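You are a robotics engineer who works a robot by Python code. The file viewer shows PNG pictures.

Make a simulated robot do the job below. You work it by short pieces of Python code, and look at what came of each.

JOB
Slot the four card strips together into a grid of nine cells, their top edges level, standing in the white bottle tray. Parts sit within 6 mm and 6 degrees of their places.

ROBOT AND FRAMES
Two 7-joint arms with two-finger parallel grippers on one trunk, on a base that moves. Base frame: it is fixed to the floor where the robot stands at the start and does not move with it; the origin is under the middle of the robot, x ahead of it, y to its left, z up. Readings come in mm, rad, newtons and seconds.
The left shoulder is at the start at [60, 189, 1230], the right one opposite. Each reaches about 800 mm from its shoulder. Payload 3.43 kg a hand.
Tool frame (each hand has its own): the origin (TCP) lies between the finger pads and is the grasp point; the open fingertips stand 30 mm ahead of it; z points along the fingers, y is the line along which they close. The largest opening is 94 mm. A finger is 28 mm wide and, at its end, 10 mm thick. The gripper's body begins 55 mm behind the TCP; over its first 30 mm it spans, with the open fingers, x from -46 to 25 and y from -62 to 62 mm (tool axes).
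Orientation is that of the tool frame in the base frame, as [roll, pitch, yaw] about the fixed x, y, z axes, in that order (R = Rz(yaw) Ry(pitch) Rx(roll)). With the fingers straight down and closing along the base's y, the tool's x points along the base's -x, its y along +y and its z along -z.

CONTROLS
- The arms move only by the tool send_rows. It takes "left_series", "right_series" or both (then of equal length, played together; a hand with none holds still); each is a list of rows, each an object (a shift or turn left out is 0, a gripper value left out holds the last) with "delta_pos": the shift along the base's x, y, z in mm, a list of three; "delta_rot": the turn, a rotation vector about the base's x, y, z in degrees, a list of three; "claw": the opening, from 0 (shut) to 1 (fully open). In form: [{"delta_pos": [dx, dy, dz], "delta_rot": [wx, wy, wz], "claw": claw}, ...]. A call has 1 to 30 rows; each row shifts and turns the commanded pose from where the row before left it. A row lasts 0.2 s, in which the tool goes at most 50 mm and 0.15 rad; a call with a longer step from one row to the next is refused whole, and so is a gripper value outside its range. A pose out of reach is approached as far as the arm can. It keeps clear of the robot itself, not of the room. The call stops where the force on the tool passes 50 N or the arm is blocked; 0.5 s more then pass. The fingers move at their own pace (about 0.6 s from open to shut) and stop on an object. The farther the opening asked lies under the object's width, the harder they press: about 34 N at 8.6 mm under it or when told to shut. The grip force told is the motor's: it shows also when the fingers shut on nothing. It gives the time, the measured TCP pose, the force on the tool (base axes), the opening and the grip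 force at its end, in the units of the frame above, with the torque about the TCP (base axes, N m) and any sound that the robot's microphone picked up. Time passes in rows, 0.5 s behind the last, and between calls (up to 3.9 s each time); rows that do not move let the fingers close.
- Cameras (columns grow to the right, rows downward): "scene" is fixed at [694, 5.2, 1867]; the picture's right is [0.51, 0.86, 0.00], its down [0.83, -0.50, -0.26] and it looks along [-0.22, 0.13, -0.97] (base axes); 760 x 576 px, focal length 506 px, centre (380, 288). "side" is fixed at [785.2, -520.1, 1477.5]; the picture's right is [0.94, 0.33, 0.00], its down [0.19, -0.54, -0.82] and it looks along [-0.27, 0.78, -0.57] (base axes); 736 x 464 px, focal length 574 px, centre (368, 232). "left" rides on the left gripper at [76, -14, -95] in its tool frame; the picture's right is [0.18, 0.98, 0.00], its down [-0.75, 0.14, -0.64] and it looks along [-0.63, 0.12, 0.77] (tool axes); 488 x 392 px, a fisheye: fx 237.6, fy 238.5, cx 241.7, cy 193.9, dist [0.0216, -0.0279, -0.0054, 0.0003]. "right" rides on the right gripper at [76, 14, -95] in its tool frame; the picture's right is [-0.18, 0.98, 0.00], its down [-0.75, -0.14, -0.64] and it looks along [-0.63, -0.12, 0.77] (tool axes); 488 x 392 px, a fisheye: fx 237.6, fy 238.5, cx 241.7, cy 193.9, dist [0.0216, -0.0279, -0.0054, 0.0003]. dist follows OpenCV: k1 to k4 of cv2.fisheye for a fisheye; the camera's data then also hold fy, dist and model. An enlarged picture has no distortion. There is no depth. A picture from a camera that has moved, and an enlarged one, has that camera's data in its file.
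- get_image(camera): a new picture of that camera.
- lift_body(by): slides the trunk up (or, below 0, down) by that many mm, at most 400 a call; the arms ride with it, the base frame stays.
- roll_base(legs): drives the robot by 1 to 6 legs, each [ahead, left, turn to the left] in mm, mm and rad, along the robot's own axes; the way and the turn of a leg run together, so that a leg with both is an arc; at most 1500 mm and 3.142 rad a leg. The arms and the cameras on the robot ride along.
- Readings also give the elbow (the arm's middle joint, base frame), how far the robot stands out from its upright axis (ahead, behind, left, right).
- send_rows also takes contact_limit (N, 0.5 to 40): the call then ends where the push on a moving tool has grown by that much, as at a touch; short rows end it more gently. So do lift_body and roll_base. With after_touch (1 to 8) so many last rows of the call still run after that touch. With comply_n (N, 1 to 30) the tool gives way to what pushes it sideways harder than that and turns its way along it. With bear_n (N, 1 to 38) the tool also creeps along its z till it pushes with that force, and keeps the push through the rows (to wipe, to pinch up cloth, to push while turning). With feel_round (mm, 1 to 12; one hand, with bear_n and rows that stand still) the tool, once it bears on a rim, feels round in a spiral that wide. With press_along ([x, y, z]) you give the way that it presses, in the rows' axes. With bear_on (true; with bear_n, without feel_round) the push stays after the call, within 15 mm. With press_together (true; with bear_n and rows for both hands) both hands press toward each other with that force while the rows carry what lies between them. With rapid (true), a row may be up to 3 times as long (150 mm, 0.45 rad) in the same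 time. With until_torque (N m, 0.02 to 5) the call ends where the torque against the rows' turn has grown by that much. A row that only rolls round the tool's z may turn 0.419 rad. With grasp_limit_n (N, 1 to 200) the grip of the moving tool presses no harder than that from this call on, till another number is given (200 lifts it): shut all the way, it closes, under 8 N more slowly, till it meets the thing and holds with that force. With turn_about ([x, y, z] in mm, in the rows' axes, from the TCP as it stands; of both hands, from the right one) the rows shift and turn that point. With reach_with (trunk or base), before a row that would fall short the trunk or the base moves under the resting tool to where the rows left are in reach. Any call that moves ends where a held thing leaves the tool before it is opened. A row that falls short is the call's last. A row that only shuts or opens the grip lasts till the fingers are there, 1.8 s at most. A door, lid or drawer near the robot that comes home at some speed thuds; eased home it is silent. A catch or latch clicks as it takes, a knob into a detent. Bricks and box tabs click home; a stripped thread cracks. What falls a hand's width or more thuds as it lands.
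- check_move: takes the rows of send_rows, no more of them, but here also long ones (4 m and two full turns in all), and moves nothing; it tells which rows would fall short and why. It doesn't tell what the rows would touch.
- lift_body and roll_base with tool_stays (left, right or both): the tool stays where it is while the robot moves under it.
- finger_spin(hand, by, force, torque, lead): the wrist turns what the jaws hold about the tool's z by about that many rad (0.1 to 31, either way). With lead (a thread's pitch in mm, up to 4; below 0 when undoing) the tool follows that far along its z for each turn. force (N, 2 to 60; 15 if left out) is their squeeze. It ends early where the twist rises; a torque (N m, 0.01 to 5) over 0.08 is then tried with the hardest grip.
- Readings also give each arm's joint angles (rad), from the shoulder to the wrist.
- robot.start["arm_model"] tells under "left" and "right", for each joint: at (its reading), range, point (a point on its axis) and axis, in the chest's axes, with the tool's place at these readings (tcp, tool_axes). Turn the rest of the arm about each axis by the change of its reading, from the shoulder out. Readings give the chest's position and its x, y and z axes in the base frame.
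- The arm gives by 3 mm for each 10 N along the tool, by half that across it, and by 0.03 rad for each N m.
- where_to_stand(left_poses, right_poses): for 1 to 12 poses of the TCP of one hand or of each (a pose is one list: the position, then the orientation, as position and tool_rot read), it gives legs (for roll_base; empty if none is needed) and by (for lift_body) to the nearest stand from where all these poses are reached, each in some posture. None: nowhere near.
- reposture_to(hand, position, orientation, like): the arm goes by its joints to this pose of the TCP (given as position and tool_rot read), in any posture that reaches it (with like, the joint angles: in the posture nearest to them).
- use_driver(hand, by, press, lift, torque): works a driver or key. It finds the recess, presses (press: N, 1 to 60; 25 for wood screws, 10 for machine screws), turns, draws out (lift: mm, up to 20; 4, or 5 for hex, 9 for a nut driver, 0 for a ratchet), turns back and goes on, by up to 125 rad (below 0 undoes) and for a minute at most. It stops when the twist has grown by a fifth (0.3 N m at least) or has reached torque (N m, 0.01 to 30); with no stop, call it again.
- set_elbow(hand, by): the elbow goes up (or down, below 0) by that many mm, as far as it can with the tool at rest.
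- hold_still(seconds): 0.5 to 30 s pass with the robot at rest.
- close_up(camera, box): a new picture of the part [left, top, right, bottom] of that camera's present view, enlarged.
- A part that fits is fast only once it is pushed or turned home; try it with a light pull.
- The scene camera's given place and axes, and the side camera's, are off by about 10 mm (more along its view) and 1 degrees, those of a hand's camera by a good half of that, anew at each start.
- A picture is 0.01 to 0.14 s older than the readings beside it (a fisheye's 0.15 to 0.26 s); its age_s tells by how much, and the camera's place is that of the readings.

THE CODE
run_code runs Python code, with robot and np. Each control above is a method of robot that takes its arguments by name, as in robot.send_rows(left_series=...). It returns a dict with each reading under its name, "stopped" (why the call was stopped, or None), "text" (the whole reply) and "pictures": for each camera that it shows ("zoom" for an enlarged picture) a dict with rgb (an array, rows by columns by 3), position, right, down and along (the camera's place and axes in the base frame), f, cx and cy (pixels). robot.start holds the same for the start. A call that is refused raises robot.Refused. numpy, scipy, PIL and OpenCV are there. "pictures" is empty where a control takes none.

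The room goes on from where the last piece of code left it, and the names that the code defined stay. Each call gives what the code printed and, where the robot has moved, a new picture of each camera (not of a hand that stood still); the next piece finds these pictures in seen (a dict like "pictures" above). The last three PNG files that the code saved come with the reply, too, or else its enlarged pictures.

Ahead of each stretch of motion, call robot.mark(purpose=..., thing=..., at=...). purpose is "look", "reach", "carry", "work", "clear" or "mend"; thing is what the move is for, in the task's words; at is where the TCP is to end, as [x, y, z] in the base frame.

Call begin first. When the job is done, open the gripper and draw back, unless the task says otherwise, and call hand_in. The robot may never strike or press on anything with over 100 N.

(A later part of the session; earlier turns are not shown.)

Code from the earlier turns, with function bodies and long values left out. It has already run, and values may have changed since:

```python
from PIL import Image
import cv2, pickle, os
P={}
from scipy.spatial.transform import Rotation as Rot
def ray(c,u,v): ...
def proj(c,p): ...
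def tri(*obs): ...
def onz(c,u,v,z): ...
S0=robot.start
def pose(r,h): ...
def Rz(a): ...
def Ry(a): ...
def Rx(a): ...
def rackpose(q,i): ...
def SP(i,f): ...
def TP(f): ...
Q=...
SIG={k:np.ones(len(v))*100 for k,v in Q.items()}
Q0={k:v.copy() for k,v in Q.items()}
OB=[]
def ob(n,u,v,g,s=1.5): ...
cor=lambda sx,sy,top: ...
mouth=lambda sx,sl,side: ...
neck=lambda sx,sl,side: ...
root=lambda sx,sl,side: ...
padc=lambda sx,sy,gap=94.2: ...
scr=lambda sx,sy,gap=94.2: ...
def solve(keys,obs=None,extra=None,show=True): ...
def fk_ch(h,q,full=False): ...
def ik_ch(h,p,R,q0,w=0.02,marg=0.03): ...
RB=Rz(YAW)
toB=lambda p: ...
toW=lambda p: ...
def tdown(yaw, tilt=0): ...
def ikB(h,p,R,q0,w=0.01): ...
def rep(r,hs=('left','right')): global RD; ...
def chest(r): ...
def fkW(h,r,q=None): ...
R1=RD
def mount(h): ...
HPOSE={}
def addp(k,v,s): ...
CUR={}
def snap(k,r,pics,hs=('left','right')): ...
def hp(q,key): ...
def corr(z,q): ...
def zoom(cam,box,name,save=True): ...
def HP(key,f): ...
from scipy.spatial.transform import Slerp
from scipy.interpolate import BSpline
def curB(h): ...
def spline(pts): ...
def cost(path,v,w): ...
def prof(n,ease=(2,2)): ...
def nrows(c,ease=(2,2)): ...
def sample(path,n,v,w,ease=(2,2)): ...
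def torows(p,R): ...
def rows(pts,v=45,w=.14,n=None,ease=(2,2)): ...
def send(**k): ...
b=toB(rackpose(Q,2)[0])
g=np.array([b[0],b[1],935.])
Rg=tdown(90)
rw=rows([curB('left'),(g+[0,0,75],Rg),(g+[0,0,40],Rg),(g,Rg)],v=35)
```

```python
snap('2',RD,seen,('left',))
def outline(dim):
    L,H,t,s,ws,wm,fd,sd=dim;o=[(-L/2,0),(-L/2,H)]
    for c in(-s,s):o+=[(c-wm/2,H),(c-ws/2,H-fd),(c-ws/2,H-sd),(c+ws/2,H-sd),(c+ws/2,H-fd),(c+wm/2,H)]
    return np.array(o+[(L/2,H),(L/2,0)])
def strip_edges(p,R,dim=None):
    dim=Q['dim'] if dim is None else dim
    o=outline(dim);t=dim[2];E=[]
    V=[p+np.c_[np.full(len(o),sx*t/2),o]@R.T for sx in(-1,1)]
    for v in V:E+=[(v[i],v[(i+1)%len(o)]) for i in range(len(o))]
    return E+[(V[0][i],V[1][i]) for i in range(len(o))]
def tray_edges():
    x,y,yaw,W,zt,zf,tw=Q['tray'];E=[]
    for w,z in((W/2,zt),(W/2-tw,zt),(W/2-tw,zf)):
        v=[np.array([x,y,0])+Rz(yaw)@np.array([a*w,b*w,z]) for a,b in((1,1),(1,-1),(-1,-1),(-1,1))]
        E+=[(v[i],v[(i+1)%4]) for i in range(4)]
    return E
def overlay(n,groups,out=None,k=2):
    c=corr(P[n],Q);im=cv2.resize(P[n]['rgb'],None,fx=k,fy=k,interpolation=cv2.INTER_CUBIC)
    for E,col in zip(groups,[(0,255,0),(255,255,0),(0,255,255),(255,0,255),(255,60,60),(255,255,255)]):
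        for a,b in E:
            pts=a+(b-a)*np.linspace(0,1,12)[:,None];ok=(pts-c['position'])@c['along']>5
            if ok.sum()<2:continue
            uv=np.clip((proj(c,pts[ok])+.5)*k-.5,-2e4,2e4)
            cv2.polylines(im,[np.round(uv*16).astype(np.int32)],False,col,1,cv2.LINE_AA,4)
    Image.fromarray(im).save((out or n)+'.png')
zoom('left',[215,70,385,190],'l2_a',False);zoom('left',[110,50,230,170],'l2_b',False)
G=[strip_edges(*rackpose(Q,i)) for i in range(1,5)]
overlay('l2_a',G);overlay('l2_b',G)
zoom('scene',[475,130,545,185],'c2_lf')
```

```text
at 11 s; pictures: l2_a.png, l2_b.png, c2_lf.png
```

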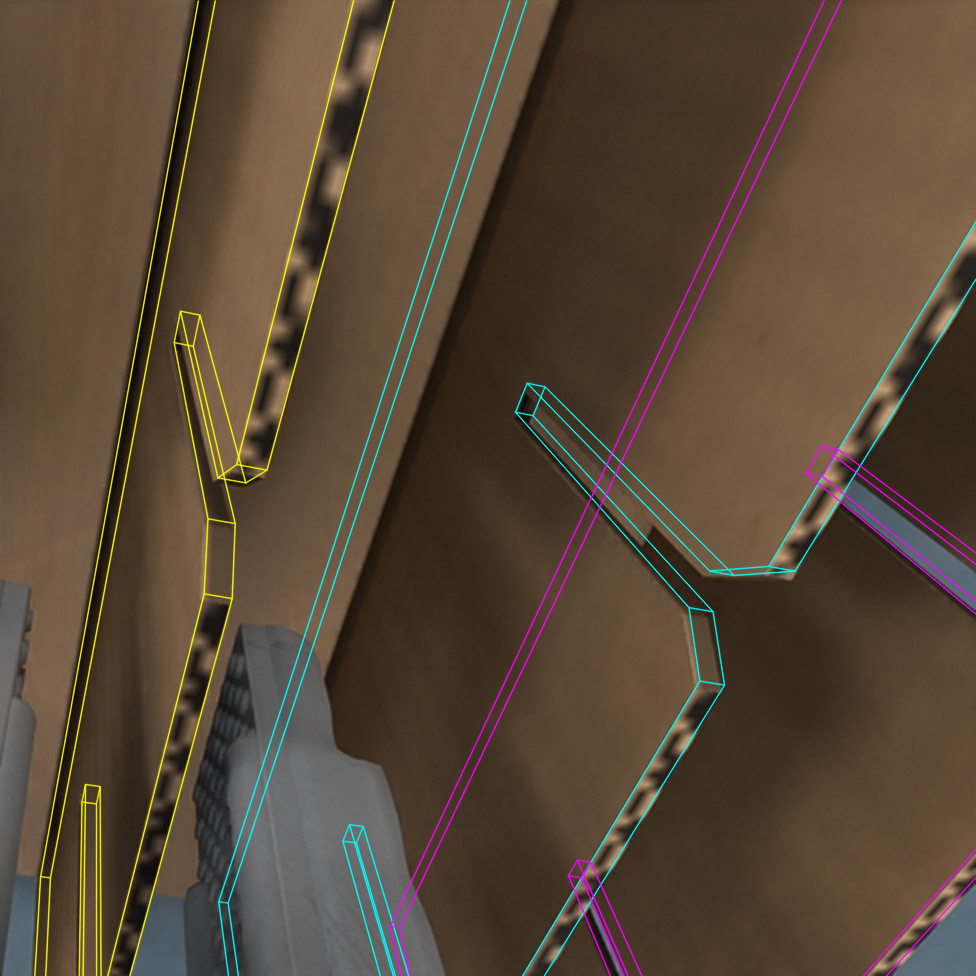

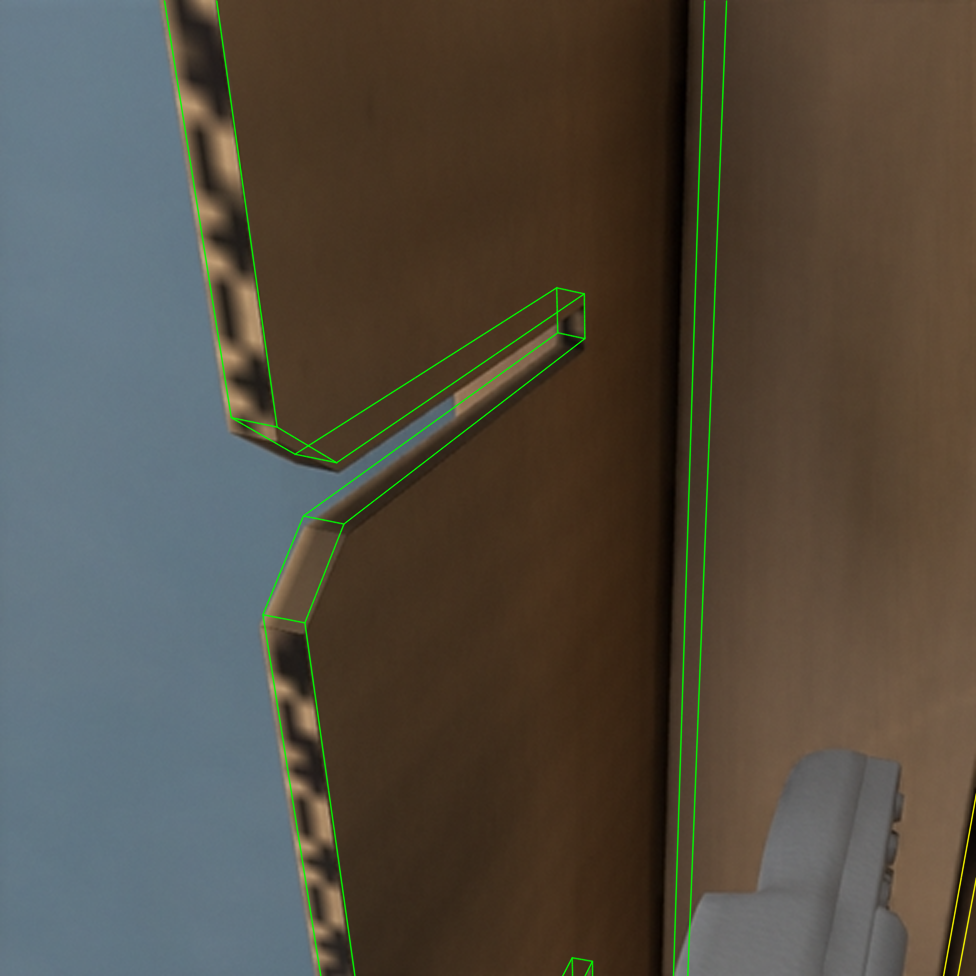

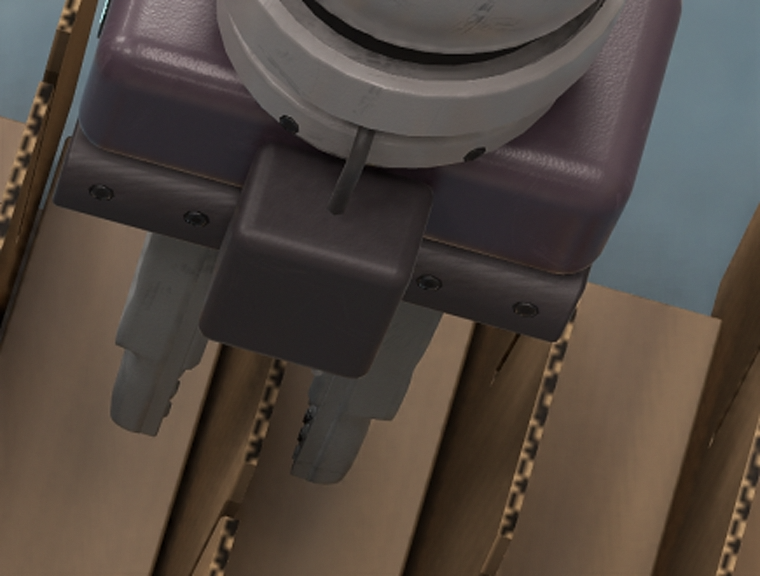

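```python
def ob2(n,u,v,g,s=1.5): ob(n,(u+.5)/2-.5,(v+.5)/2-.5,g,s)
ob2('l2_a',204,598,SP(2,mouth(-1,1,-1)));ob2('l2_a',231,604,SP(2,mouth(1,1,-1)));ob2('l2_a',266,473,SP(2,mouth(1,1,1)));ob2('l2_a',695,687,SP(3,mouth(-1,1,-1)));ob2('l2_a',722,692,SP(3,mouth(1,1,-1)));ob2('l2_a',792,580,SP(3,mouth(1,1,1)));ob2('l2_a',705,575,SP(3,neck(-1,1,1)));ob2('l2_a',683,614,SP(3,neck(-1,1,-1)))
ob2('l2_b',228,431,SP(1,mouth(-1,1,1)));ob2('l2_b',277,441,SP(1,mouth(1,1,1)));ob2('l2_b',260,627,SP(1,mouth(-1,1,-1)));ob2('l2_b',305,635,SP(1,mouth(1,1,-1)));ob2('l2_b',339,472,SP(1,neck(1,1,1)));ob2('l2_b',304,525,SP(1,neck(-1,1,-1)));ob2('l2_b',585,348,SP(1,root(1,1,-1)),2)
# screws on the body's back face
addp('bs',[-18,25,46,-62],100)
bs=lambda j:(lambda q:(q['bs'][0],[-q['bs'][2],-q['bs'][1],q['bs'][1],q['bs'][2]][j],q['bs'][3]))
for j,a in enumerate([(101,192),(195.5,218),(428,283),(525.5,310)]):ob('c2_lf',*a,HP('2l',bs(j)))
ob('c_lf',546,273,HP('0l',bs(0)),2);ob('c_lf',618,231,HP('0l',bs(1)),2);ob('c1_lf',495,296,HP('1l',bs(0)),2);ob('c1_lf',573,251,HP('1l',bs(1)),2)
ob('c_rf',206,442,HP('0r',bs(0)));ob('c_rf',431,317,HP('0r',bs(2)));ob('c_rf',496,281,HP('0r',bs(3)));ob('s_rf',182,198,HP('0r',bs(0)));ob('s_rf',221,169,HP('0r',bs(1)));ob('s_rf',338,80,HP('0r',bs(3)))
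_=solve(list(Q))
def box(lo,hi,d=10):
    g=np.stack(np.meshgrid(*[np.linspace(a,b,max(2,int((b-a)/d)+1)) for a,b in zip(lo,hi)],indexing='ij'),-1).reshape(-1,3)
    return g[((g==lo)|(g==hi)).any(1)]
def handpts(h,gap=26):
    sy=-14 if h=='left' else 14
    return np.vstack([box([-16,gap/2,-60],[16,gap/2+17,30],6),box([-16,-gap/2-17,-60],[16,-gap/2,30],6),box([-25,-58,-105],[25,58,-55]),box([-48,-18,-105],[-25,18,-70]),box([-45,-45,-180],[45,45,-105],15),box([-55,-55,-255],[55,55,-150],20),box([55,sy-20,-140],[100,sy+20,-85])])
from scipy.spatial import cKDTree
def dist(A,B): return cKDTree(A).query(B)[0].min()
def at(pts,p,R): return p+pts@R.T
STRIP_T=box([-117,-1.4,-5],[117,1.4,125],6)
ST=toB(RD['chest position'])
def jpath(h,q0,q1,a,b,n=200,d5=0.25):
    # joint-space path, J5 held still while the wrist passes straight; ends matched to poses a,b
    q0=np.array(q0);q1=np.array(q1);ps=[];Rs=[]
    for t in np.linspace(0,1,n):
        q=q0+(q1-q0)*t
        if abs(q0[4])<abs(q1[4]): u=max(0,(t-d5)/(1-d5));u=u**1.3
        else: u=1-max(0,(1-t-d5)/(1-d5))**1.3
        q[4]=q0[4]+(q1[4]-q0[4])*u
        p,R=fk_ch(h,q);ps.append(p+ST);Rs.append(R)
    ps=np.array(ps);Rs=Rot.from_matrix(Rs);t=np.linspace(0,1,n)[:,None]
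    ps=ps+(1-t)*(a[0]-ps[0])+t*(b[0]-ps[-1])
    e0=(Rot.from_matrix(a[1])*Rs[0].inv()).as_rotvec();e1=(Rot.from_matrix(b[1])*Rs[-1].inv()).as_rotvec()
    return ps,Rot.from_rotvec((1-t)*e0+t*e1)*Rs
def join(*paths,sm=0):
    p=np.vstack([a[0] for a in paths]);R=Rot.concatenate([a[1] for a in paths])
    if sm:
        from scipy.ndimage import gaussian_filter1d as gf
        c=cost((p,R),45,.14);s=np.linspace(0,c[-1],600);s[-1]=c[-1]
        p=np.array([np.interp(s,c,p[:,j]) for j in range(3)]).T;M=Slerp(c,R)(s).as_matrix().reshape(-1,9);X=np.c_[p,M]
        Xp=np.vstack([2*X[0]-X[:0:-1],X,2*X[-1]-X[-2::-1]]);X=gf(Xp,sm*600/c[-1],axis=0)[599:1199]
        p=X[:,:3];R=Rot.from_matrix(X[:,3:].reshape(-1,3,3))
    return p,R
HC=np.array([570,-140,1170.]);RLh=Ry(45)@np.array([[0,0,1],[1,0,0],[0,-1,0.]]).T
RLh[:,1]=np.cross(RLh[:,2],RLh[:,0]);RRh=RLh@np.diag([-1,1,-1.])
HL=(HC+[0,60,0],RLh);HR=(HC-[0,60,0],RRh);HRpre=(HC-[0,115,0],RRh)
qL=ikB('left',*HL,[.25,.5,.5,1.8,-1.8,-1.6,-2.1]);qR=ikB('right',*HRpre,[.25,.5,.5,1.8,-1.8,-1.6,1]);print(qL,qR)
up=(g+[0,0,145],Rg);qu=ikB('left',*up,[.25,.4,.5,1.85,0,.4,-1.8]);print(qu)
pL=join(spline([curB('left'),up]),jpath('left',qu[0],qL[0],up,HL),sm=.4)
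pR=jpath('right',RD['right_joint angles'],qR[0],curB('right'),HRpre)
n=max(nrows(cost(pL,45,.14)[-1]),nrows(cost(pR,45,.14)[-1]));print(n)
sL=sample(pL,n,45,.14);sR=sample(pR,n,45,.14)
for i in range(n+1):
    s_=at(STRIP_T,sL[0][i],sL[1][i].as_matrix())
    print(i,sL[0][i],sL[1][i].as_matrix()[:,2],sR[0][i],sR[1][i].as_matrix()[:,2],'minz %.0f maxX %.0f d %.0f'%(s_[:,2].min(),s_[:,0].max(),dist(s_,at(handpts('right',40),sR[0][i],sR[1][i].as_matrix()))))
print(robot.check_move(left_series=torows(*sL),right_series=torows(*sR))['text'])
```

```text
cam_side [ 4.97  8.22 -5.26 -0.27 -0.35  0.39] +- [1.03 1.11 1.25 0.05 0.06 0.07]
cam_scene [-1.66  0.04 12.06  0.66 -0.58  0.67] +- [1.28 1.2  1.21 0.08 0.08 0.05]
cam_left [ 2.04  0.91 -3.32 -0.16 -0.01 -0.12] +- [0.31 0.51 0.59 0.13 0.1  0.1 ]
cam_right [-0.88 -7.93  1.02  0.66 -0.17 -0.16] +- [0.38 0.62 0.87 0.17 0.1  0.11]
dim [234.04 130.44   2.73  39.76   4.05  12.18   7.78  66.36] +- [0.41 0.55 0.08 0.12 0.12 0.1  0.22 0.46]
z0 [809.68] +- [0.88]
st1 [321.14 445.13  40.15  -2.06] +- [0.5  0.52 0.1  0.2 ]
st2 [359.54 477.5   40.1    1.52] +- [0.46 0.49 0.1  0.18]
st3 [397.41 509.2   40.21   1.7 ] +- [0.49 0.5  0.13 0.2 ]
st4 [435.58 541.21  40.25  -2.12] +- [0.59 0.57 0.2  0.27]
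tray [700.99   0.8   39.8  246.34 889.98 804.16   3.92] +- [0.64 0.58 0.11 0.6  1.1  2.47 0.71]
pad [13.68  0.67 29.92] +- [0.18 0.23 0.5 ]
scr [  7.56  63.17 -48.72] +- [0.09 0.27 0.68]
h0l [-0.07 -0.8  -0.14 -0.01  0.04  0.03] +- [0.3  0.36 0.33 0.06 0.06 0.06]
h0r [ 0.09 -0.28  0.22  0.01 -0.    0.01] +- [0.44 0.47 0.46 0.07 0.07 0.07]
h1l [ 0.36  0.45  0.17  0.03 -0.05 -0.03] +- [0.33 0.39 0.42 0.06 0.07 0.07]
h1r [-0.44  0.31 -0.12 -0.02 -0.   -0.  ] +- [0.42 0.41 0.4  0.07 0.07 0.07]
h2l [ 0.02  0.21 -0.07 -0.01  0.01  0.  ] +- [0.32 0.36 0.34 0.07 0.06 0.06]
bs [-24.33  21.6   39.41 -64.43] +- [0.26 0.16 0.14 0.75]
rms 0.4688107439057508
r1_rack [161. 444.] [-3.08 -1.54]
(array([ 0.24,  0.68,  0.61,  1.75, -1.81, -1.6 , -2.26]), np.float64(0.0009786968782611264), np.float64(0.00035715203470009416)) (array([ 0.39,  0.71,  0.57,  1.71, -1.96, -1.63,  0.92]), np.float64(0.0013694117684405858), np.float64(0.00038423575850184594))
(array([ 0.25,  0.38,  0.5 ,  1.87,  0.  ,  0.39, -1.82]), np.float64(0.00017554519199991845), np.float64(0.00013714991767634776))
26
0 [582.74 131.63 934.5 ] [ 0.  0. -1.] [ 513.66 -288.89 1142.2 ] [-0. -0. -1.] minz 809 maxX 584 d 322
1 [582.77 131.65 949.13] [ 0.  0. -1.] [ 521.7  -289.93 1140.32] [ 0.03  0.   -1.  ] minz 824 maxX 584 d 313
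2 [582.83 131.69 978.39] [ 0.  0. -1.] [ 537.73 -292.45 1136.95] [ 0.08  0.01 -1.  ] minz 853 maxX 584 d 299
3 [ 582.92  131.75 1022.29] [ 0.  0. -1.] [ 561.5  -297.28 1132.86] [ 0.17  0.02 -0.99] minz 897 maxX 584 d 284
4 [ 584.98  132.3  1066.04] [ 0.01  0.   -1.  ] [ 584.8  -303.38 1129.92] [ 0.25  0.02 -0.97] minz 941 maxX 588 d 280
5 [ 610.23  138.57 1072.96] [ 0.13  0.03 -0.99] [ 607.46 -310.74 1128.12] [ 0.33  0.02 -0.94] minz 944 maxX 632 d 292
6 [ 636.02  144.91 1069.45] [ 0.26  0.07 -0.96] [ 629.32 -319.33 1127.42] [ 0.41  0.01 -0.91] minz 939 maxX 676 d 307
7 [ 660.48  150.7  1069.27] [ 0.38  0.1  -0.92] [ 653.42 -329.33 1127.94] [ 0.5   0.01 -0.87] minz 938 maxX 718 d 324
8 [ 680.39  152.99 1071.51] [ 0.47  0.11 -0.87] [ 676.52 -336.39 1129.78] [ 0.58  0.02 -0.81] minz 939 maxX 757 d 336
9 [ 696.11  150.38 1074.82] [ 0.55  0.1  -0.83] [ 695.92 -338.89 1132.36] [ 0.65  0.05 -0.76] minz 941 maxX 792 d 341
10 [ 709.78  143.77 1078.84] [ 0.62  0.07 -0.78] [ 711.2  -337.19 1135.19] [ 0.71  0.11 -0.7 ] minz 944 maxX 823 d 342
11 [ 721.37  133.59 1083.32] [ 0.68  0.02 -0.73] [ 722.25 -332.04 1137.93] [ 0.75  0.17 -0.64] minz 948 maxX 851 d 334
12 [ 730.56  120.24 1088.11] [ 0.73 -0.05 -0.68] [ 729.07 -324.32 1140.41] [ 0.77  0.25 -0.59] minz 953 maxX 874 d 321
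13 [ 737.01  104.2  1093.09] [ 0.76 -0.12 -0.64] [ 731.82 -314.9  1142.58] [ 0.77  0.34 -0.54] minz 959 maxX 891 d 302
14 [ 740.38   85.98 1098.2 ] [ 0.78 -0.21 -0.59] [ 730.78 -304.56 1144.48] [ 0.76  0.43 -0.49] minz 966 maxX 903 d 280
15 [ 740.43   66.2  1103.42] [ 0.79 -0.31 -0.54] [ 726.24 -293.98 1146.17] [ 0.73  0.52 -0.44] minz 973 maxX 909 d 255
16 [ 736.96   45.47 1108.75] [ 0.77 -0.4  -0.49] [ 718.56 -283.72 1147.75] [ 0.69  0.6  -0.4 ] minz 980 maxX 908 d 229
17 [ 729.89   24.47 1114.23] [ 0.74 -0.51 -0.44] [ 708.14 -274.24 1149.33] [ 0.64  0.68 -0.36] minz 989 maxX 900 d 204
18 [ 719.25    3.88 1119.9 ] [ 0.69 -0.6  -0.39] [ 695.34 -265.9  1150.99] [ 0.58  0.75 -0.31] minz 998 maxX 886 d 179
19 [ 705.18  -15.65 1125.83] [ 0.63 -0.7  -0.34] [ 680.56 -258.97 1152.82] [ 0.51  0.82 -0.27] minz 1007 maxX 866 d 148
20 [ 687.95  -33.47 1132.08] [ 0.55 -0.78 -0.29] [ 664.15 -253.68 1154.89] [ 0.43  0.87 -0.23] minz 1018 maxX 840 d 114
21 [ 667.9   -49.02 1138.72] [ 0.46 -0.86 -0.23] [ 646.5  -250.16 1157.25] [ 0.35  0.92 -0.19] minz 1029 maxX 809 d 82
22 [ 645.5   -61.78 1145.81] [ 0.35 -0.92 -0.18] [ 627.94 -248.5  1159.92] [ 0.26  0.95 -0.14] minz 1042 maxX 774 d 53
23 [ 621.31  -71.33 1153.38] [ 0.24 -0.96 -0.12] [ 608.81 -248.76 1162.94] [ 0.18  0.98 -0.09] minz 1056 maxX 735 d 32
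24 [ 595.93  -77.36 1161.46] [ 0.12 -0.99 -0.06] [ 589.4  -250.94 1166.3 ] [ 0.09  1.   -0.05] minz 1070 maxX 695 d 20
25 [ 578.67  -79.4  1167.11] [ 0.04 -1.   -0.02] [ 576.45 -253.44 1168.73] [ 0.03  1.   -0.02] minz 1081 maxX 668 d 23
26 [ 570.  -80. 1170.] [ 0. -1. -0.] [ 570. -255. 1170.] [-0.  1. -0.] minz 1086 maxX 654 d 27
every row is in reach
at 11 s; pictures: scene, side
```

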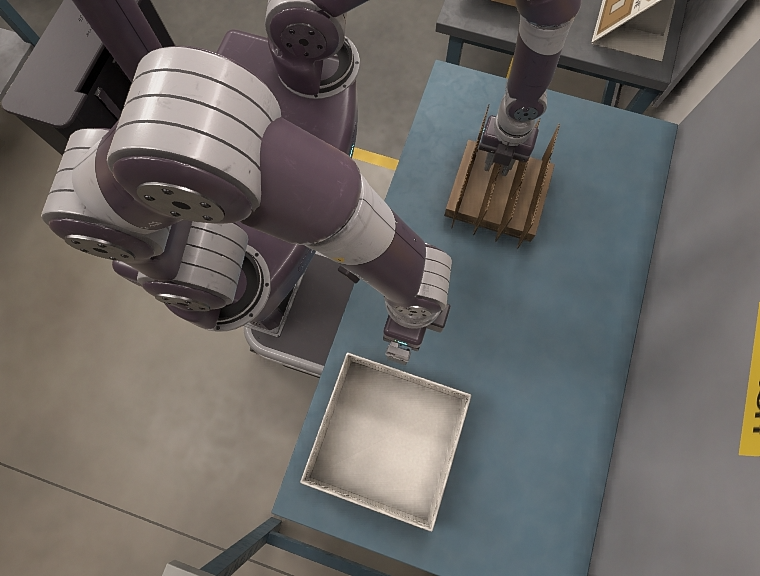

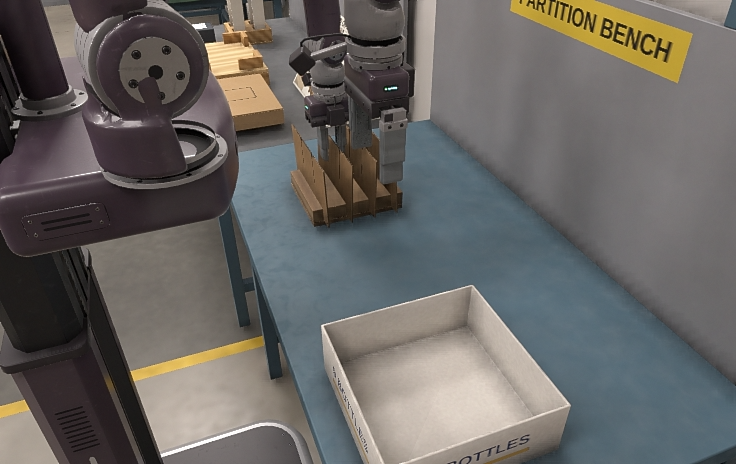

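```python
def bowed(a,b,bow,n=200,pw=(0.5,1.0),lead=1.0):
    # straight move with slerp, the tool pitched forward by up to bow deg on the way
    t=np.linspace(0,1,n);p=a[0]+(b[0]-a[0])*t[:,None]
    R=Slerp([0,1],Rot.from_matrix([a[1],b[1]]))(t**lead)
    s=t**pw[0]*(1-t)**pw[1];s/=s.max()
    return p,Rot.from_euler('y',(-bow*s)[:,None],degrees=True)*R
up=(g+[0,0,160],Rg)
for bow,lead in((0,1),(10,1),(15,1.5),(25,1.5),(35,1.5),(35,2)):
    pL=join(spline([curB('left'),up]),bowed(up,HL,bow,pw=(1,2),lead=lead),sm=.4);pR=bowed(curB('right'),HRpre,bow,pw=(1,2),lead=lead)
    for h,pp in(('left',pL),('right',pR)):
        n=nrows(cost(pp,45,.14)[-1])
        print(bow,lead,h,n,robot.check_move(**{h+'_series':torows(*sample(pp,n,45,.14))})['text'][:700])
```

```text
0 1 left 24 left hand would fall short: row 9, 10, 11, 12, 13, 14, 15, 16, 17, 18, 19, 20, 21, 22, 23, 24 (row 9: joint 2, 7 at its end (1 is at the shoulder); short by 9.0 mm and 0.105 rad; another posture of the arm reaches the last pose; with reach_with the robot looks for a place from which the rows are in reach)
0 1 right 15 right hand would fall short: row 9, 10, 11, 12, 13, 14 (row 9: joint 6 at its end (1 is at the shoulder); short by 2.0 mm and 0.052 rad; another posture of the arm reaches the last pose; with reach_with the robot looks for a place from which the rows are in reach)
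10 1 left 24 left hand would fall short: row 9, 10, 11, 12, 13, 14, 15, 16, 17, 18, 19, 20, 21, 22, 23, 24 (row 9: joint 2, 7 at its end (1 is at the shoulder); short by 10.0 mm and 0.14 rad; another posture of the arm reaches the last pose; with reach_with the robot looks for a place from which the rows are in reach)
10 1 right 15 right hand would fall short: row 10, 11, 12, 13, 14 (row 10: joint 6 at its end (1 is at the shoulder); short by 6.0 mm and 0.122 rad; another posture of the arm reaches the last pose; with reach_with the robot looks for a place from which the rows are in reach)
15 1.5 left 25 left hand would fall short: row 9, 10, 11, 12, 13, 14, 15, 16, 17, 18, 19, 20, 21, 22, 23, 24 (row 9: joint 2, 7 at its end (1 is at the shoulder); short by 13.0 mm and 0.122 rad; another posture of the arm reaches the last pose; with reach_with the robot looks for a place from which the rows are in reach)
15 1.5 right 16 right hand would fall short: row 11, 12, 13, 14, 15 (row 11: joint 6 at its end (1 is at the shoulder); short by 4.0 mm and 0.122 rad; another posture of the arm reaches the last pose; with reach_with the robot looks for a place from which the rows are in reach)
25 1.5 left 25 left hand would fall short: row 8, 9, 10, 11, 12, 13, 14, 15, 16, 17, 18, 19, 20, 21, 22, 23, 24 (row 8: joint 2, 7 at its end (1 is at the shoulder); short by 6.0 mm and 0.07 rad; another posture of the arm reaches the last pose; with reach_with the robot looks for a place from which the rows are in reach)
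25 1.5 right 17 every row is in reach
35 1.5 left 26 left hand would fall short: row 8, 9, 10, 11, 12, 13, 14, 15, 16, 17, 18, 19, 20, 21, 22, 23, 24, 25 (row 8: joint 2, 7 at its end (1 is at the shoulder); short by 4.0 mm and 0.07 rad; another posture of the arm reaches the last pose; with reach_with the robot looks for a place from which the rows are in reach)
35 1.5 right 18 every row is in reach
35 2 left 26 left hand would fall short: row 8, 9, 10, 11, 12, 13, 14, 15, 16, 17, 18, 19, 20, 21, 22, 23, 24, 25 (row 8: joint 2, 7 at its end (1 is at the shoulder); short by 6.0 mm and 0.07 rad; another posture of the arm reaches the last pose; with reach_with the robot looks for a place from which the rows are in reach)
35 2 right 18 right hand would fall short: row 4, 6, 7, 8, 9, 10, 11, 12, 13, 14, 15, 16, 17 (row 4: joint 2 at its end (1 is at the shoulder); short by 1.0 mm and 0.052 rad; another posture of the arm reaches the last pose; with reach_with the robot looks for a place from which the rows are in reach)
at 11 s; pictures: scene, side
```

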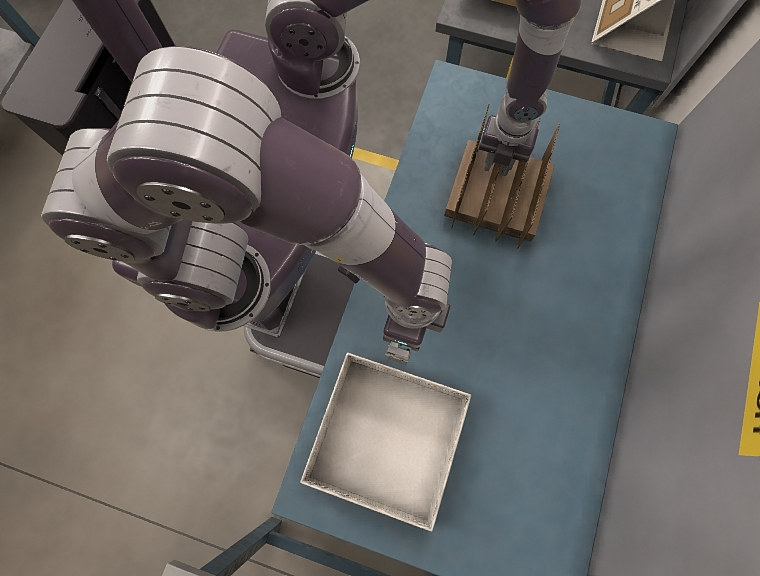

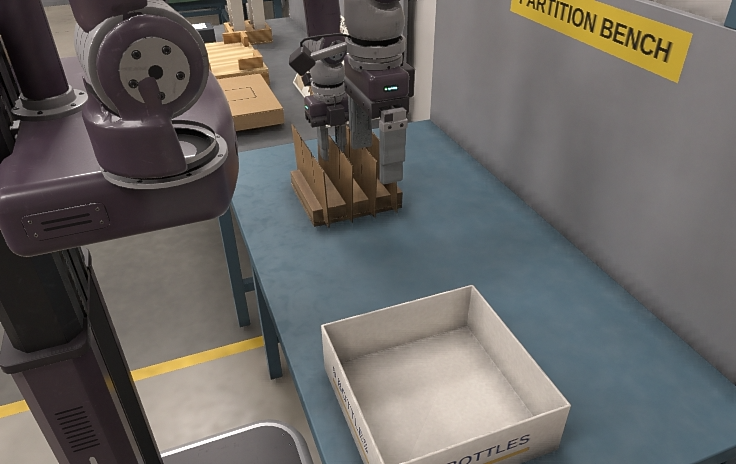

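```python
def swing(h,q0,q1,a,b,pull=70,rise=20,d5=0.22):
    p,R=jpath(h,q0,q1,a,b,d5=d5);t=np.linspace(0,1,len(p))[:,None]
    W=p-205*R.as_matrix()[:,:,2];e=W-(ST+[58.5,187.5 if h=='left' else -190,0]);e[:,2]=0;e/=np.linalg.norm(e,axis=1)[:,None]
    return p+np.sin(np.pi*t)*(-pull*e+[0,0,rise]),R
up=(g+[0,0,165],Rg);qu=ikB('left',*up,[.25,.4,.5,1.85,0,.4,-1.8])
pL=join(spline([curB('left'),up]),swing('left',qu[0],qL[0],up,HL,90),sm=.4)
pR=swing('right',RD['right_joint angles'],qR[0],curB('right'),HRpre,50,10)
n=max(nrows(cost(pL,45,.14)[-1]),nrows(cost(pR,45,.14)[-1]));print(n)
sL=sample(pL,n,45,.14);sR=sample(pR,n,45,.14)
for i in range(n+1):
    s_=at(STRIP_T,sL[0][i],sL[1][i].as_matrix())
    print(i,sL[0][i],sL[1][i].as_matrix()[:,2],sR[0][i],sR[1][i].as_matrix()[:,2],'minz %.0f maxX %.0f d %.0f'%(s_[:,2].min(),s_[:,0].max(),dist(s_,at(handpts('right',40),sR[0][i],sR[1][i].as_matrix()))))
print(robot.check_move(left_series=torows(*sL),right_series=torows(*sR))['text'])
# robustness: small sideways errors
for e in(-2,-1,1,2):
    a=torows(*sL);b=torows(*sR)
    for x in(a,b):x[0]['delta_rot']=(np.array(x[0]['delta_rot'])+toW([e,0,0])).tolist()
    print(e,robot.check_move(left_series=a,right_series=b)['text'])
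```

```text
26
0 [582.74 131.63 934.5 ] [ 0.  0. -1.] [ 513.66 -288.89 1142.2 ] [-0. -0. -1.] minz 809 maxX 584 d 322
1 [582.77 131.65 949.41] [ 0.  0. -1.] [ 519.15 -290.28 1140.84] [ 0.03  0.   -1.  ] minz 824 maxX 584 d 314
2 [582.82 131.68 979.22] [ 0.  0. -1.] [ 530.08 -293.34 1138.49] [ 0.08  0.01 -1.  ] minz 854 maxX 584 d 301
3 [ 582.9   131.74 1023.94] [ 0.  0. -1.] [ 546.32 -298.64 1135.88] [ 0.16  0.02 -0.99] minz 899 maxX 584 d 288
4 [ 583.02  131.8  1068.65] [ 0.  0. -1.] [ 562.39 -304.78 1134.31] [ 0.24  0.02 -0.97] minz 944 maxX 585 d 282
5 [ 586.9   132.67 1096.93] [ 0.08  0.02 -1.  ] [ 578.28 -311.75 1133.75] [ 0.32  0.02 -0.95] minz 970 maxX 601 d 281
6 [ 593.26  134.06 1095.69] [ 0.21  0.05 -0.98] [ 594.82 -319.94 1134.18] [ 0.41  0.01 -0.91] minz 966 maxX 627 d 290
7 [ 600.53  135.59 1096.97] [ 0.34  0.09 -0.94] [ 613.72 -328.05 1135.91] [ 0.5   0.01 -0.87] minz 965 maxX 653 d 300
8 [ 608.14  135.67 1100.02] [ 0.44  0.1  -0.89] [ 631.34 -332.25 1138.52] [ 0.58  0.03 -0.81] minz 967 maxX 680 d 308
9 [ 616.05  132.33 1103.67] [ 0.52  0.1  -0.85] [ 646.92 -332.17 1141.49] [ 0.65  0.07 -0.76] minz 968 maxX 707 d 311
10 [ 624.52  125.5  1107.67] [ 0.59  0.07 -0.8 ] [ 659.98 -328.33 1144.4 ] [ 0.7   0.13 -0.7 ] minz 971 maxX 734 d 311
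11 [ 633.09  115.4  1111.79] [ 0.65  0.03 -0.76] [ 670.19 -321.51 1146.99] [ 0.74  0.19 -0.65] minz 975 maxX 759 d 306
12 [ 641.23  102.35 1115.86] [ 0.71 -0.03 -0.71] [ 677.38 -312.6  1149.16] [ 0.75  0.27 -0.6 ] minz 979 maxX 782 d 296
13 [ 648.4    86.76 1119.78] [ 0.74 -0.1  -0.66] [ 681.52 -302.45 1150.9 ] [ 0.76  0.36 -0.55] minz 983 maxX 801 d 276
14 [ 654.1    69.15 1123.52] [ 0.77 -0.19 -0.61] [ 682.71 -291.8  1152.27] [ 0.74  0.45 -0.5 ] minz 988 maxX 816 d 252
15 [ 657.89   50.09 1127.05] [ 0.78 -0.29 -0.56] [ 681.1  -281.29 1153.37] [ 0.72  0.53 -0.45] minz 993 maxX 826 d 226
16 [ 659.42   30.21 1130.43] [ 0.77 -0.39 -0.51] [ 676.92 -271.44 1154.32] [ 0.68  0.61 -0.41] minz 999 maxX 830 d 201
17 [ 658.46   10.21 1133.74] [ 0.74 -0.49 -0.46] [ 670.44 -262.66 1155.22] [ 0.62  0.69 -0.37] minz 1005 maxX 829 d 176
18 [ 654.88   -9.24 1137.06] [ 0.69 -0.59 -0.41] [ 661.94 -255.27 1156.18] [ 0.56  0.76 -0.32] minz 1012 maxX 822 d 151
19 [ 648.66  -27.45 1140.52] [ 0.63 -0.69 -0.36] [ 651.7  -249.51 1157.29] [ 0.49  0.82 -0.28] minz 1019 maxX 810 d 123
20 [ 639.92  -43.78 1144.24] [ 0.55 -0.78 -0.31] [ 640.03 -245.55 1158.63] [ 0.42  0.88 -0.23] minz 1027 maxX 792 d 93
21 [ 628.89  -57.63 1148.32] [ 0.46 -0.85 -0.25] [ 627.21 -243.5  1160.24] [ 0.34  0.92 -0.19] minz 1037 maxX 770 d 64
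22 [ 615.92  -68.51 1152.88] [ 0.35 -0.92 -0.19] [ 613.54 -243.42 1162.17] [ 0.25  0.96 -0.14] minz 1047 maxX 744 d 39
23 [ 601.43  -75.98 1157.99] [ 0.24 -0.96 -0.13] [ 599.28 -245.33 1164.44] [ 0.17  0.98 -0.1 ] minz 1059 maxX 716 d 23
24 [ 585.94  -79.76 1163.71] [ 0.12 -0.99 -0.07] [ 584.68 -249.2  1167.05] [ 0.08  1.   -0.05] minz 1072 maxX 685 d 17
25 [ 575.33  -80.21 1167.85] [ 0.04 -1.   -0.02] [ 574.89 -252.86 1168.98] [ 0.03  1.   -0.02] minz 1081 maxX 664 d 22
26 [ 570.  -80. 1170.] [-0. -1.  0.] [ 570. -255. 1170.] [-0.  1. -0.] minz 1086 maxX 654 d 27
every row is in reach
-2 left hand would fall short: row 9, 10, 11, 12, 13, 14, 15, 16, 17, 18, 19, 20, 21, 22, 23, 24, 25, 26 (row 9: joint 2, 7 at its end (1 is at the shoulder); short by 3.0 mm and 0.07 rad; another posture of the arm reaches the last pose; with reach_with the robot looks for a place from which the rows are in reach)
right hand would fall short: row 7, 9, 10, 11, 12, 13, 14, 15, 16, 17, 18, 19, 20, 21, 22, 23, 24, 25, 26 (row 7: joint 2 at its end (1 is at the shoulder); short by 5.0 mm and 0.017 rad; another posture of the arm reaches the last pose; with reach_with the robot looks for a place from which the rows are in reach)
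-1 left hand would fall short: row 9, 10, 11, 12, 13, 14, 15, 16, 17, 18, 19, 20, 21, 22, 23, 24, 25, 26 (row 9: joint 2, 7 at its end (1 is at the shoulder); short by 3.0 mm and 0.07 rad; another posture of the arm reaches the last pose; with reach_with the robot looks for a place from which the rows are in reach)
1 right hand would fall short: row 7, 18, 19, 20, 21, 22, 23, 24, 25, 26 (row 7: joint 2 at its end (1 is at the shoulder); short by 7.0 mm and 0.035 rad; another posture of the arm reaches the last pose; with reach_with the robot looks for a place from which the rows are in reach)
2 left hand would fall short: row 9, 11, 12, 13, 14, 15, 16, 17, 18, 19, 20, 21, 22, 23, 24, 25, 26 (row 9: joint 2 at its end (1 is at the shoulder); short by 8.0 mm and 0.122 rad; another posture of the arm reaches the last pose; with reach_with the robot looks for a place from which the rows are in reach)
right hand would fall short: row 7, 17, 18, 19, 20, 21, 22, 23, 24, 25, 26 (row 7: joint 2 at its end (1 is at the shoulder); short by 7.0 mm and 0.035 rad; another posture of the arm reaches the last pose; with reach_with the robot looks for a place from which the rows are in reach)
at 11 s; pictures: scene, side
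```

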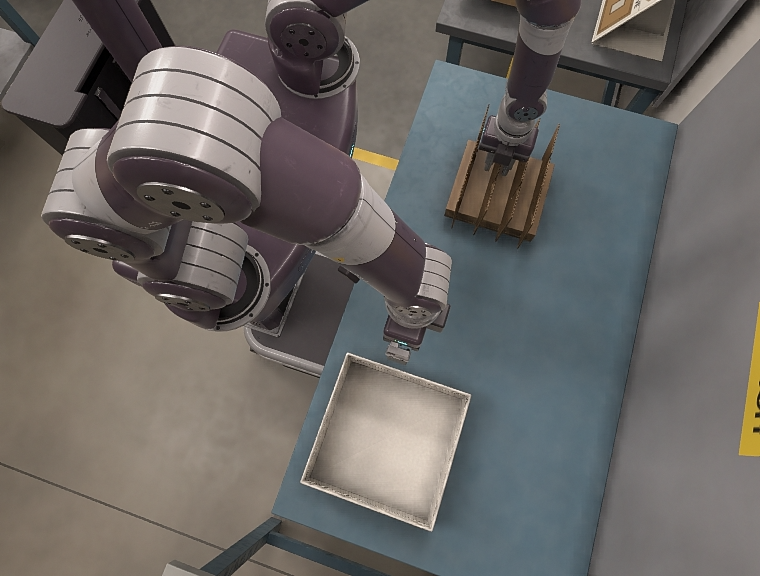

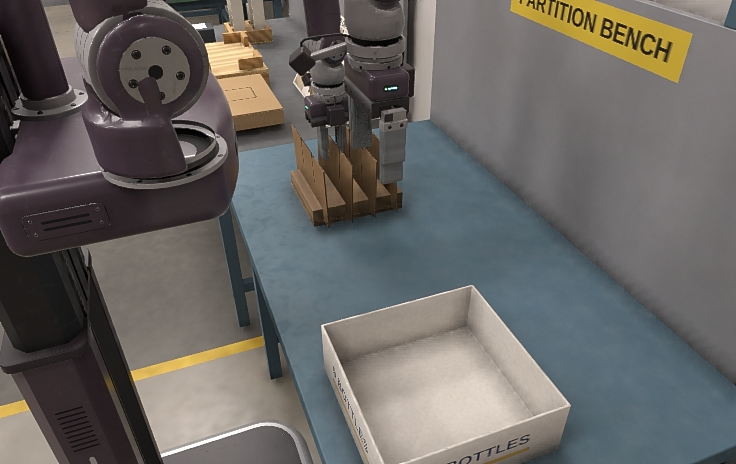

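```python
r=send(left_series=[dict(claw=0)])
robot.mark(purpose='carry',thing='card strip',at=toW([535,-80,1170]).tolist())
c=curB('left')
r=send(left_series=rows([c,(c[0]+[0,0,175],c[1])],v=42))
```

```text
t 11.2 stopped None chest [ 197.31 -139.8  1300.1 ] base [237.9, 22.4, 0.704]
left B [582.74 131.63 934.6 ] x [0.0, 1.0, 0.002] z [0.002, 0.002, -1.0] F [-0.25  0.48  0.3 ] M [-0.04 -0.03 -0.02] gap 6.3 33.9 q [0.25, 0.794, 0.588, 1.663, -0.009, 0.093, -1.812]
right B [ 513.66 -288.89 1142.2 ] x [-1.0, -0.001, 0.001] z [-0.001, -0.002, -1.0] F [0.16 0.65 0.6 ] M [0. 0. 0.] gap 94.2 0.1 q [-0.161, -0.059, 0.634, 2.096, -0.002, 0.471, 0.162]
>> left joints allow a turn about the tool's z of: [1.222, -6.283]
t 13.0 stopped None chest [ 196.96 -139.9  1300.1 ] base [237.9, 22.4, 0.704]
left B [ 582.75  132.41 1108.2 ] x [0.0, 1.0, 0.002] z [0.001, 0.002, -1.0] F [-0.18  0.41  0.  ] M [0.03 0.01 0.01] gap 6.3 33.5 q [0.251, 0.323, 0.435, 1.927, -0.002, 0.456, -1.82]
right B [ 513.73 -288.95 1142.2 ] x [-1.0, -0.001, 0.001] z [-0.001, -0.002, -1.0] F [-0.19  0.55  0.  ] M [-0.01 -0.03 -0.01] gap 94.2 0.1 q [-0.161, -0.058, 0.634, 2.094, -0.002, 0.473, 0.162]
>> left joints allow a turn about the tool's z of: [1.047, -4.712]
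at 13 s; pictures: scene, left, side
```

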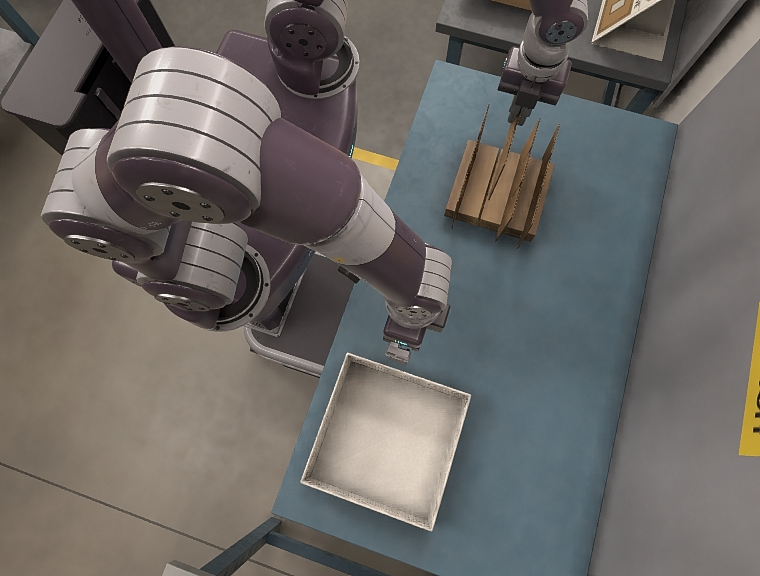

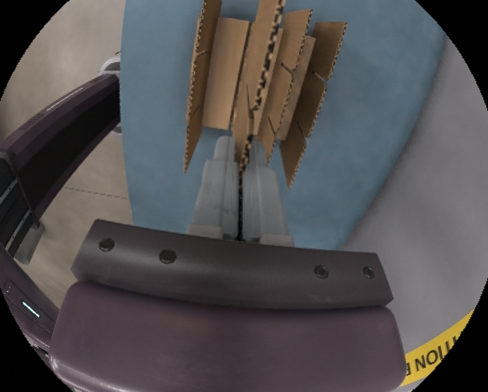

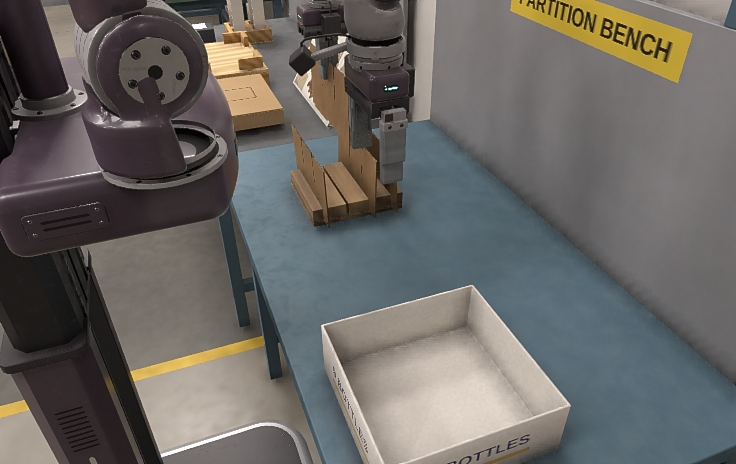

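```python
snap('3',RD,seen,('left',))
# strip in the tool frame: e = (shift along tool x, y, depth of gripped edge behind TCP, rx, ry, rz)
def inhand(p,R,e,flipped=False,H=None):
    H=Q['dim'][1] if H is None else H
    dR=cv2.Rodrigues(np.radians(e[3:]))[0]
    if not flipped: M=np.array([[0,1,0],[1,0,0],[0,0,-1.]]).T;o=np.array([e[0],e[1],H-e[2]])
    else: M=np.array([[0,-1,0],[1,0,0],[0,0,1.]]).T;o=np.array([e[0],e[1],-e[2]])
    return p+R@dR@o,R@dR@M
G=[strip_edges(*inhand(*hp(Q,'3l'),np.array([0,0,5.5,0,0,0.])))]
zoom('left',[195,10,315,200],'l3',False);overlay('l3',G)
zoom('scene',[460,85,560,210],'c3',False);overlay('c3',G+[strip_edges(*rackpose(Q,i)) for i in(1,3,4)])
print('wall foot',[toB(onz(corr(P['scene0'],Q),u,v,800)) for u,v in[(678,124),(590,570)]])
HC=np.array([535,-140,1170.])
HL=(HC+[0,60,0],RLh);HR=(HC-[0,43,0],RRh);HRpre=(HC-[0,120,0],RRh)
qL=ikB('left',*HL,[.25,.5,.5,1.9,-1.8,-1.6,-2.1]);qR=ikB('right',*HRpre,[.25,.5,.5,1.9,-1.8,-1.6,1]);print(qL,qR)
def fkB(h,q):
    p,R=fk_ch(h,q);return p+ST,R
q0=np.array(RD['left_joint angles']);q1=np.array(RD['right_joint angles'])
for t in np.linspace(0,1,21):
    a=fkB('left',q0+(qL[0]-q0)*t);s_=at(STRIP_T,*a);b=fkB('right',q1+(qR[0]-q1)*t)
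    print('%.2f'%t,a[0],'minz %.0f maxX %.0f d(Rnow) %.0f d(Rpre) %.0f'%(s_[:,2].min(),s_[:,0].max(),dist(s_,at(handpts('right',94),*curB('right'))),dist(s_,at(handpts('right',94),*HRpre))),'| R',b[0],'%.0f'%dist(at(STRIP_T,*HL),at(handpts('right',94),*b)))
```

```text
wall foot [array([966.6 , 438.63, 800.  ]), array([ 966.6, -559.6,  800. ])]
(array([ 0.27,  0.64,  0.64,  1.87, -1.84, -1.57, -2.36]), np.float64(0.0013132430941868271), np.float64(0.0004932896109284164)) (array([ 0.45,  0.68,  0.59,  1.82, -2.02, -1.59,  0.83]), np.float64(0.0017266345687892493), np.float64(0.0003856608581215212))
0.00 [ 580.81  131.31 1110.76] minz 986 maxX 582 d(Rnow) 244 d(Rpre) 244 | R [ 512.62 -288.41 1143.31] 19
0.05 [ 594.28  141.82 1103.77] minz 972 maxX 617 d(Rnow) 256 d(Rpre) 256 | R [ 536.69 -300.76 1137.15] 30
0.10 [ 608.61  148.79 1098.13] minz 961 maxX 653 d(Rnow) 266 d(Rpre) 266 | R [ 559.81 -310.46 1132.25] 39
0.15 [ 623.28  151.95 1093.62] minz 952 maxX 690 d(Rnow) 275 d(Rpre) 275 | R [ 581.58 -317.35 1128.32] 48
0.20 [ 637.73  151.18 1090.07] minz 945 maxX 725 d(Rnow) 282 d(Rpre) 281 | R [ 601.58 -321.4  1125.13] 54
0.25 [ 651.35  146.48 1087.32] minz 940 maxX 758 d(Rnow) 286 d(Rpre) 285 | R [ 619.43 -322.68 1122.48] 59
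0.30 [ 663.55  138.   1085.29] minz 936 maxX 788 d(Rnow) 288 d(Rpre) 287 | R [ 634.77 -321.36 1120.23] 62
0.35 [ 673.74  126.02 1083.95] minz 933 maxX 813 d(Rnow) 288 d(Rpre) 286 | R [ 647.25 -317.7  1118.34] 66
0.40 [ 681.41  110.93 1083.32] minz 932 maxX 833 d(Rnow) 284 d(Rpre) 283 | R [ 656.6  -312.04 1116.8 ] 68
0.45 [ 686.1    93.25 1083.48] minz 933 maxX 847 d(Rnow) 279 d(Rpre) 277 | R [ 662.62 -304.79 1115.68] 70
0.50 [ 687.48   73.58 1084.52] minz 935 maxX 854 d(Rnow) 271 d(Rpre) 270 | R [ 665.17 -296.42 1115.1 ] 71
0.55 [ 685.31   52.6  1086.6 ] minz 938 maxX 854 d(Rnow) 260 d(Rpre) 259 | R [ 664.21 -287.42 1115.2 ] 69
0.60 [ 679.51   31.03 1089.86] minz 944 maxX 847 d(Rnow) 247 d(Rpre) 243 | R [ 659.8  -278.32 1116.17] 65
0.65 [ 670.11    9.62 1094.46] minz 952 maxX 833 d(Rnow) 228 d(Rpre) 222 | R [ 652.08 -269.64 1118.19] 60
0.70 [ 657.3   -10.89 1100.54] minz 963 maxX 813 d(Rnow) 204 d(Rpre) 195 | R [ 641.29 -261.91 1121.43] 52
0.75 [ 641.42  -29.77 1108.19] minz 976 maxX 788 d(Rnow) 175 d(Rpre) 161 | R [ 627.75 -255.63 1126.02] 41
0.80 [ 622.91  -46.37 1117.48] minz 993 maxX 758 d(Rnow) 139 d(Rpre) 123 | R [ 611.87 -251.26 1132.06] 26
0.85 [ 602.33  -60.11 1128.41] minz 1012 maxX 725 d(Rnow) 100 d(Rpre) 82 | R [ 594.13 -249.2  1139.56] 8
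0.90 [ 580.33  -70.51 1140.91] minz 1034 maxX 689 d(Rnow) 58 d(Rpre) 45 | R [ 575.03 -249.8  1148.48] 2
0.95 [ 557.64  -77.22 1154.84] minz 1059 maxX 654 d(Rnow) 25 d(Rpre) 29 | R [ 555.13 -253.34 1158.7 ] 23
1.00 [ 535.  -80. 1170.] minz 1086 maxX 619 d(Rnow) 20 d(Rpre) 52 | R [ 535. -260. 1170.] 52
at 13 s; pictures: l3.png, c3.png
```

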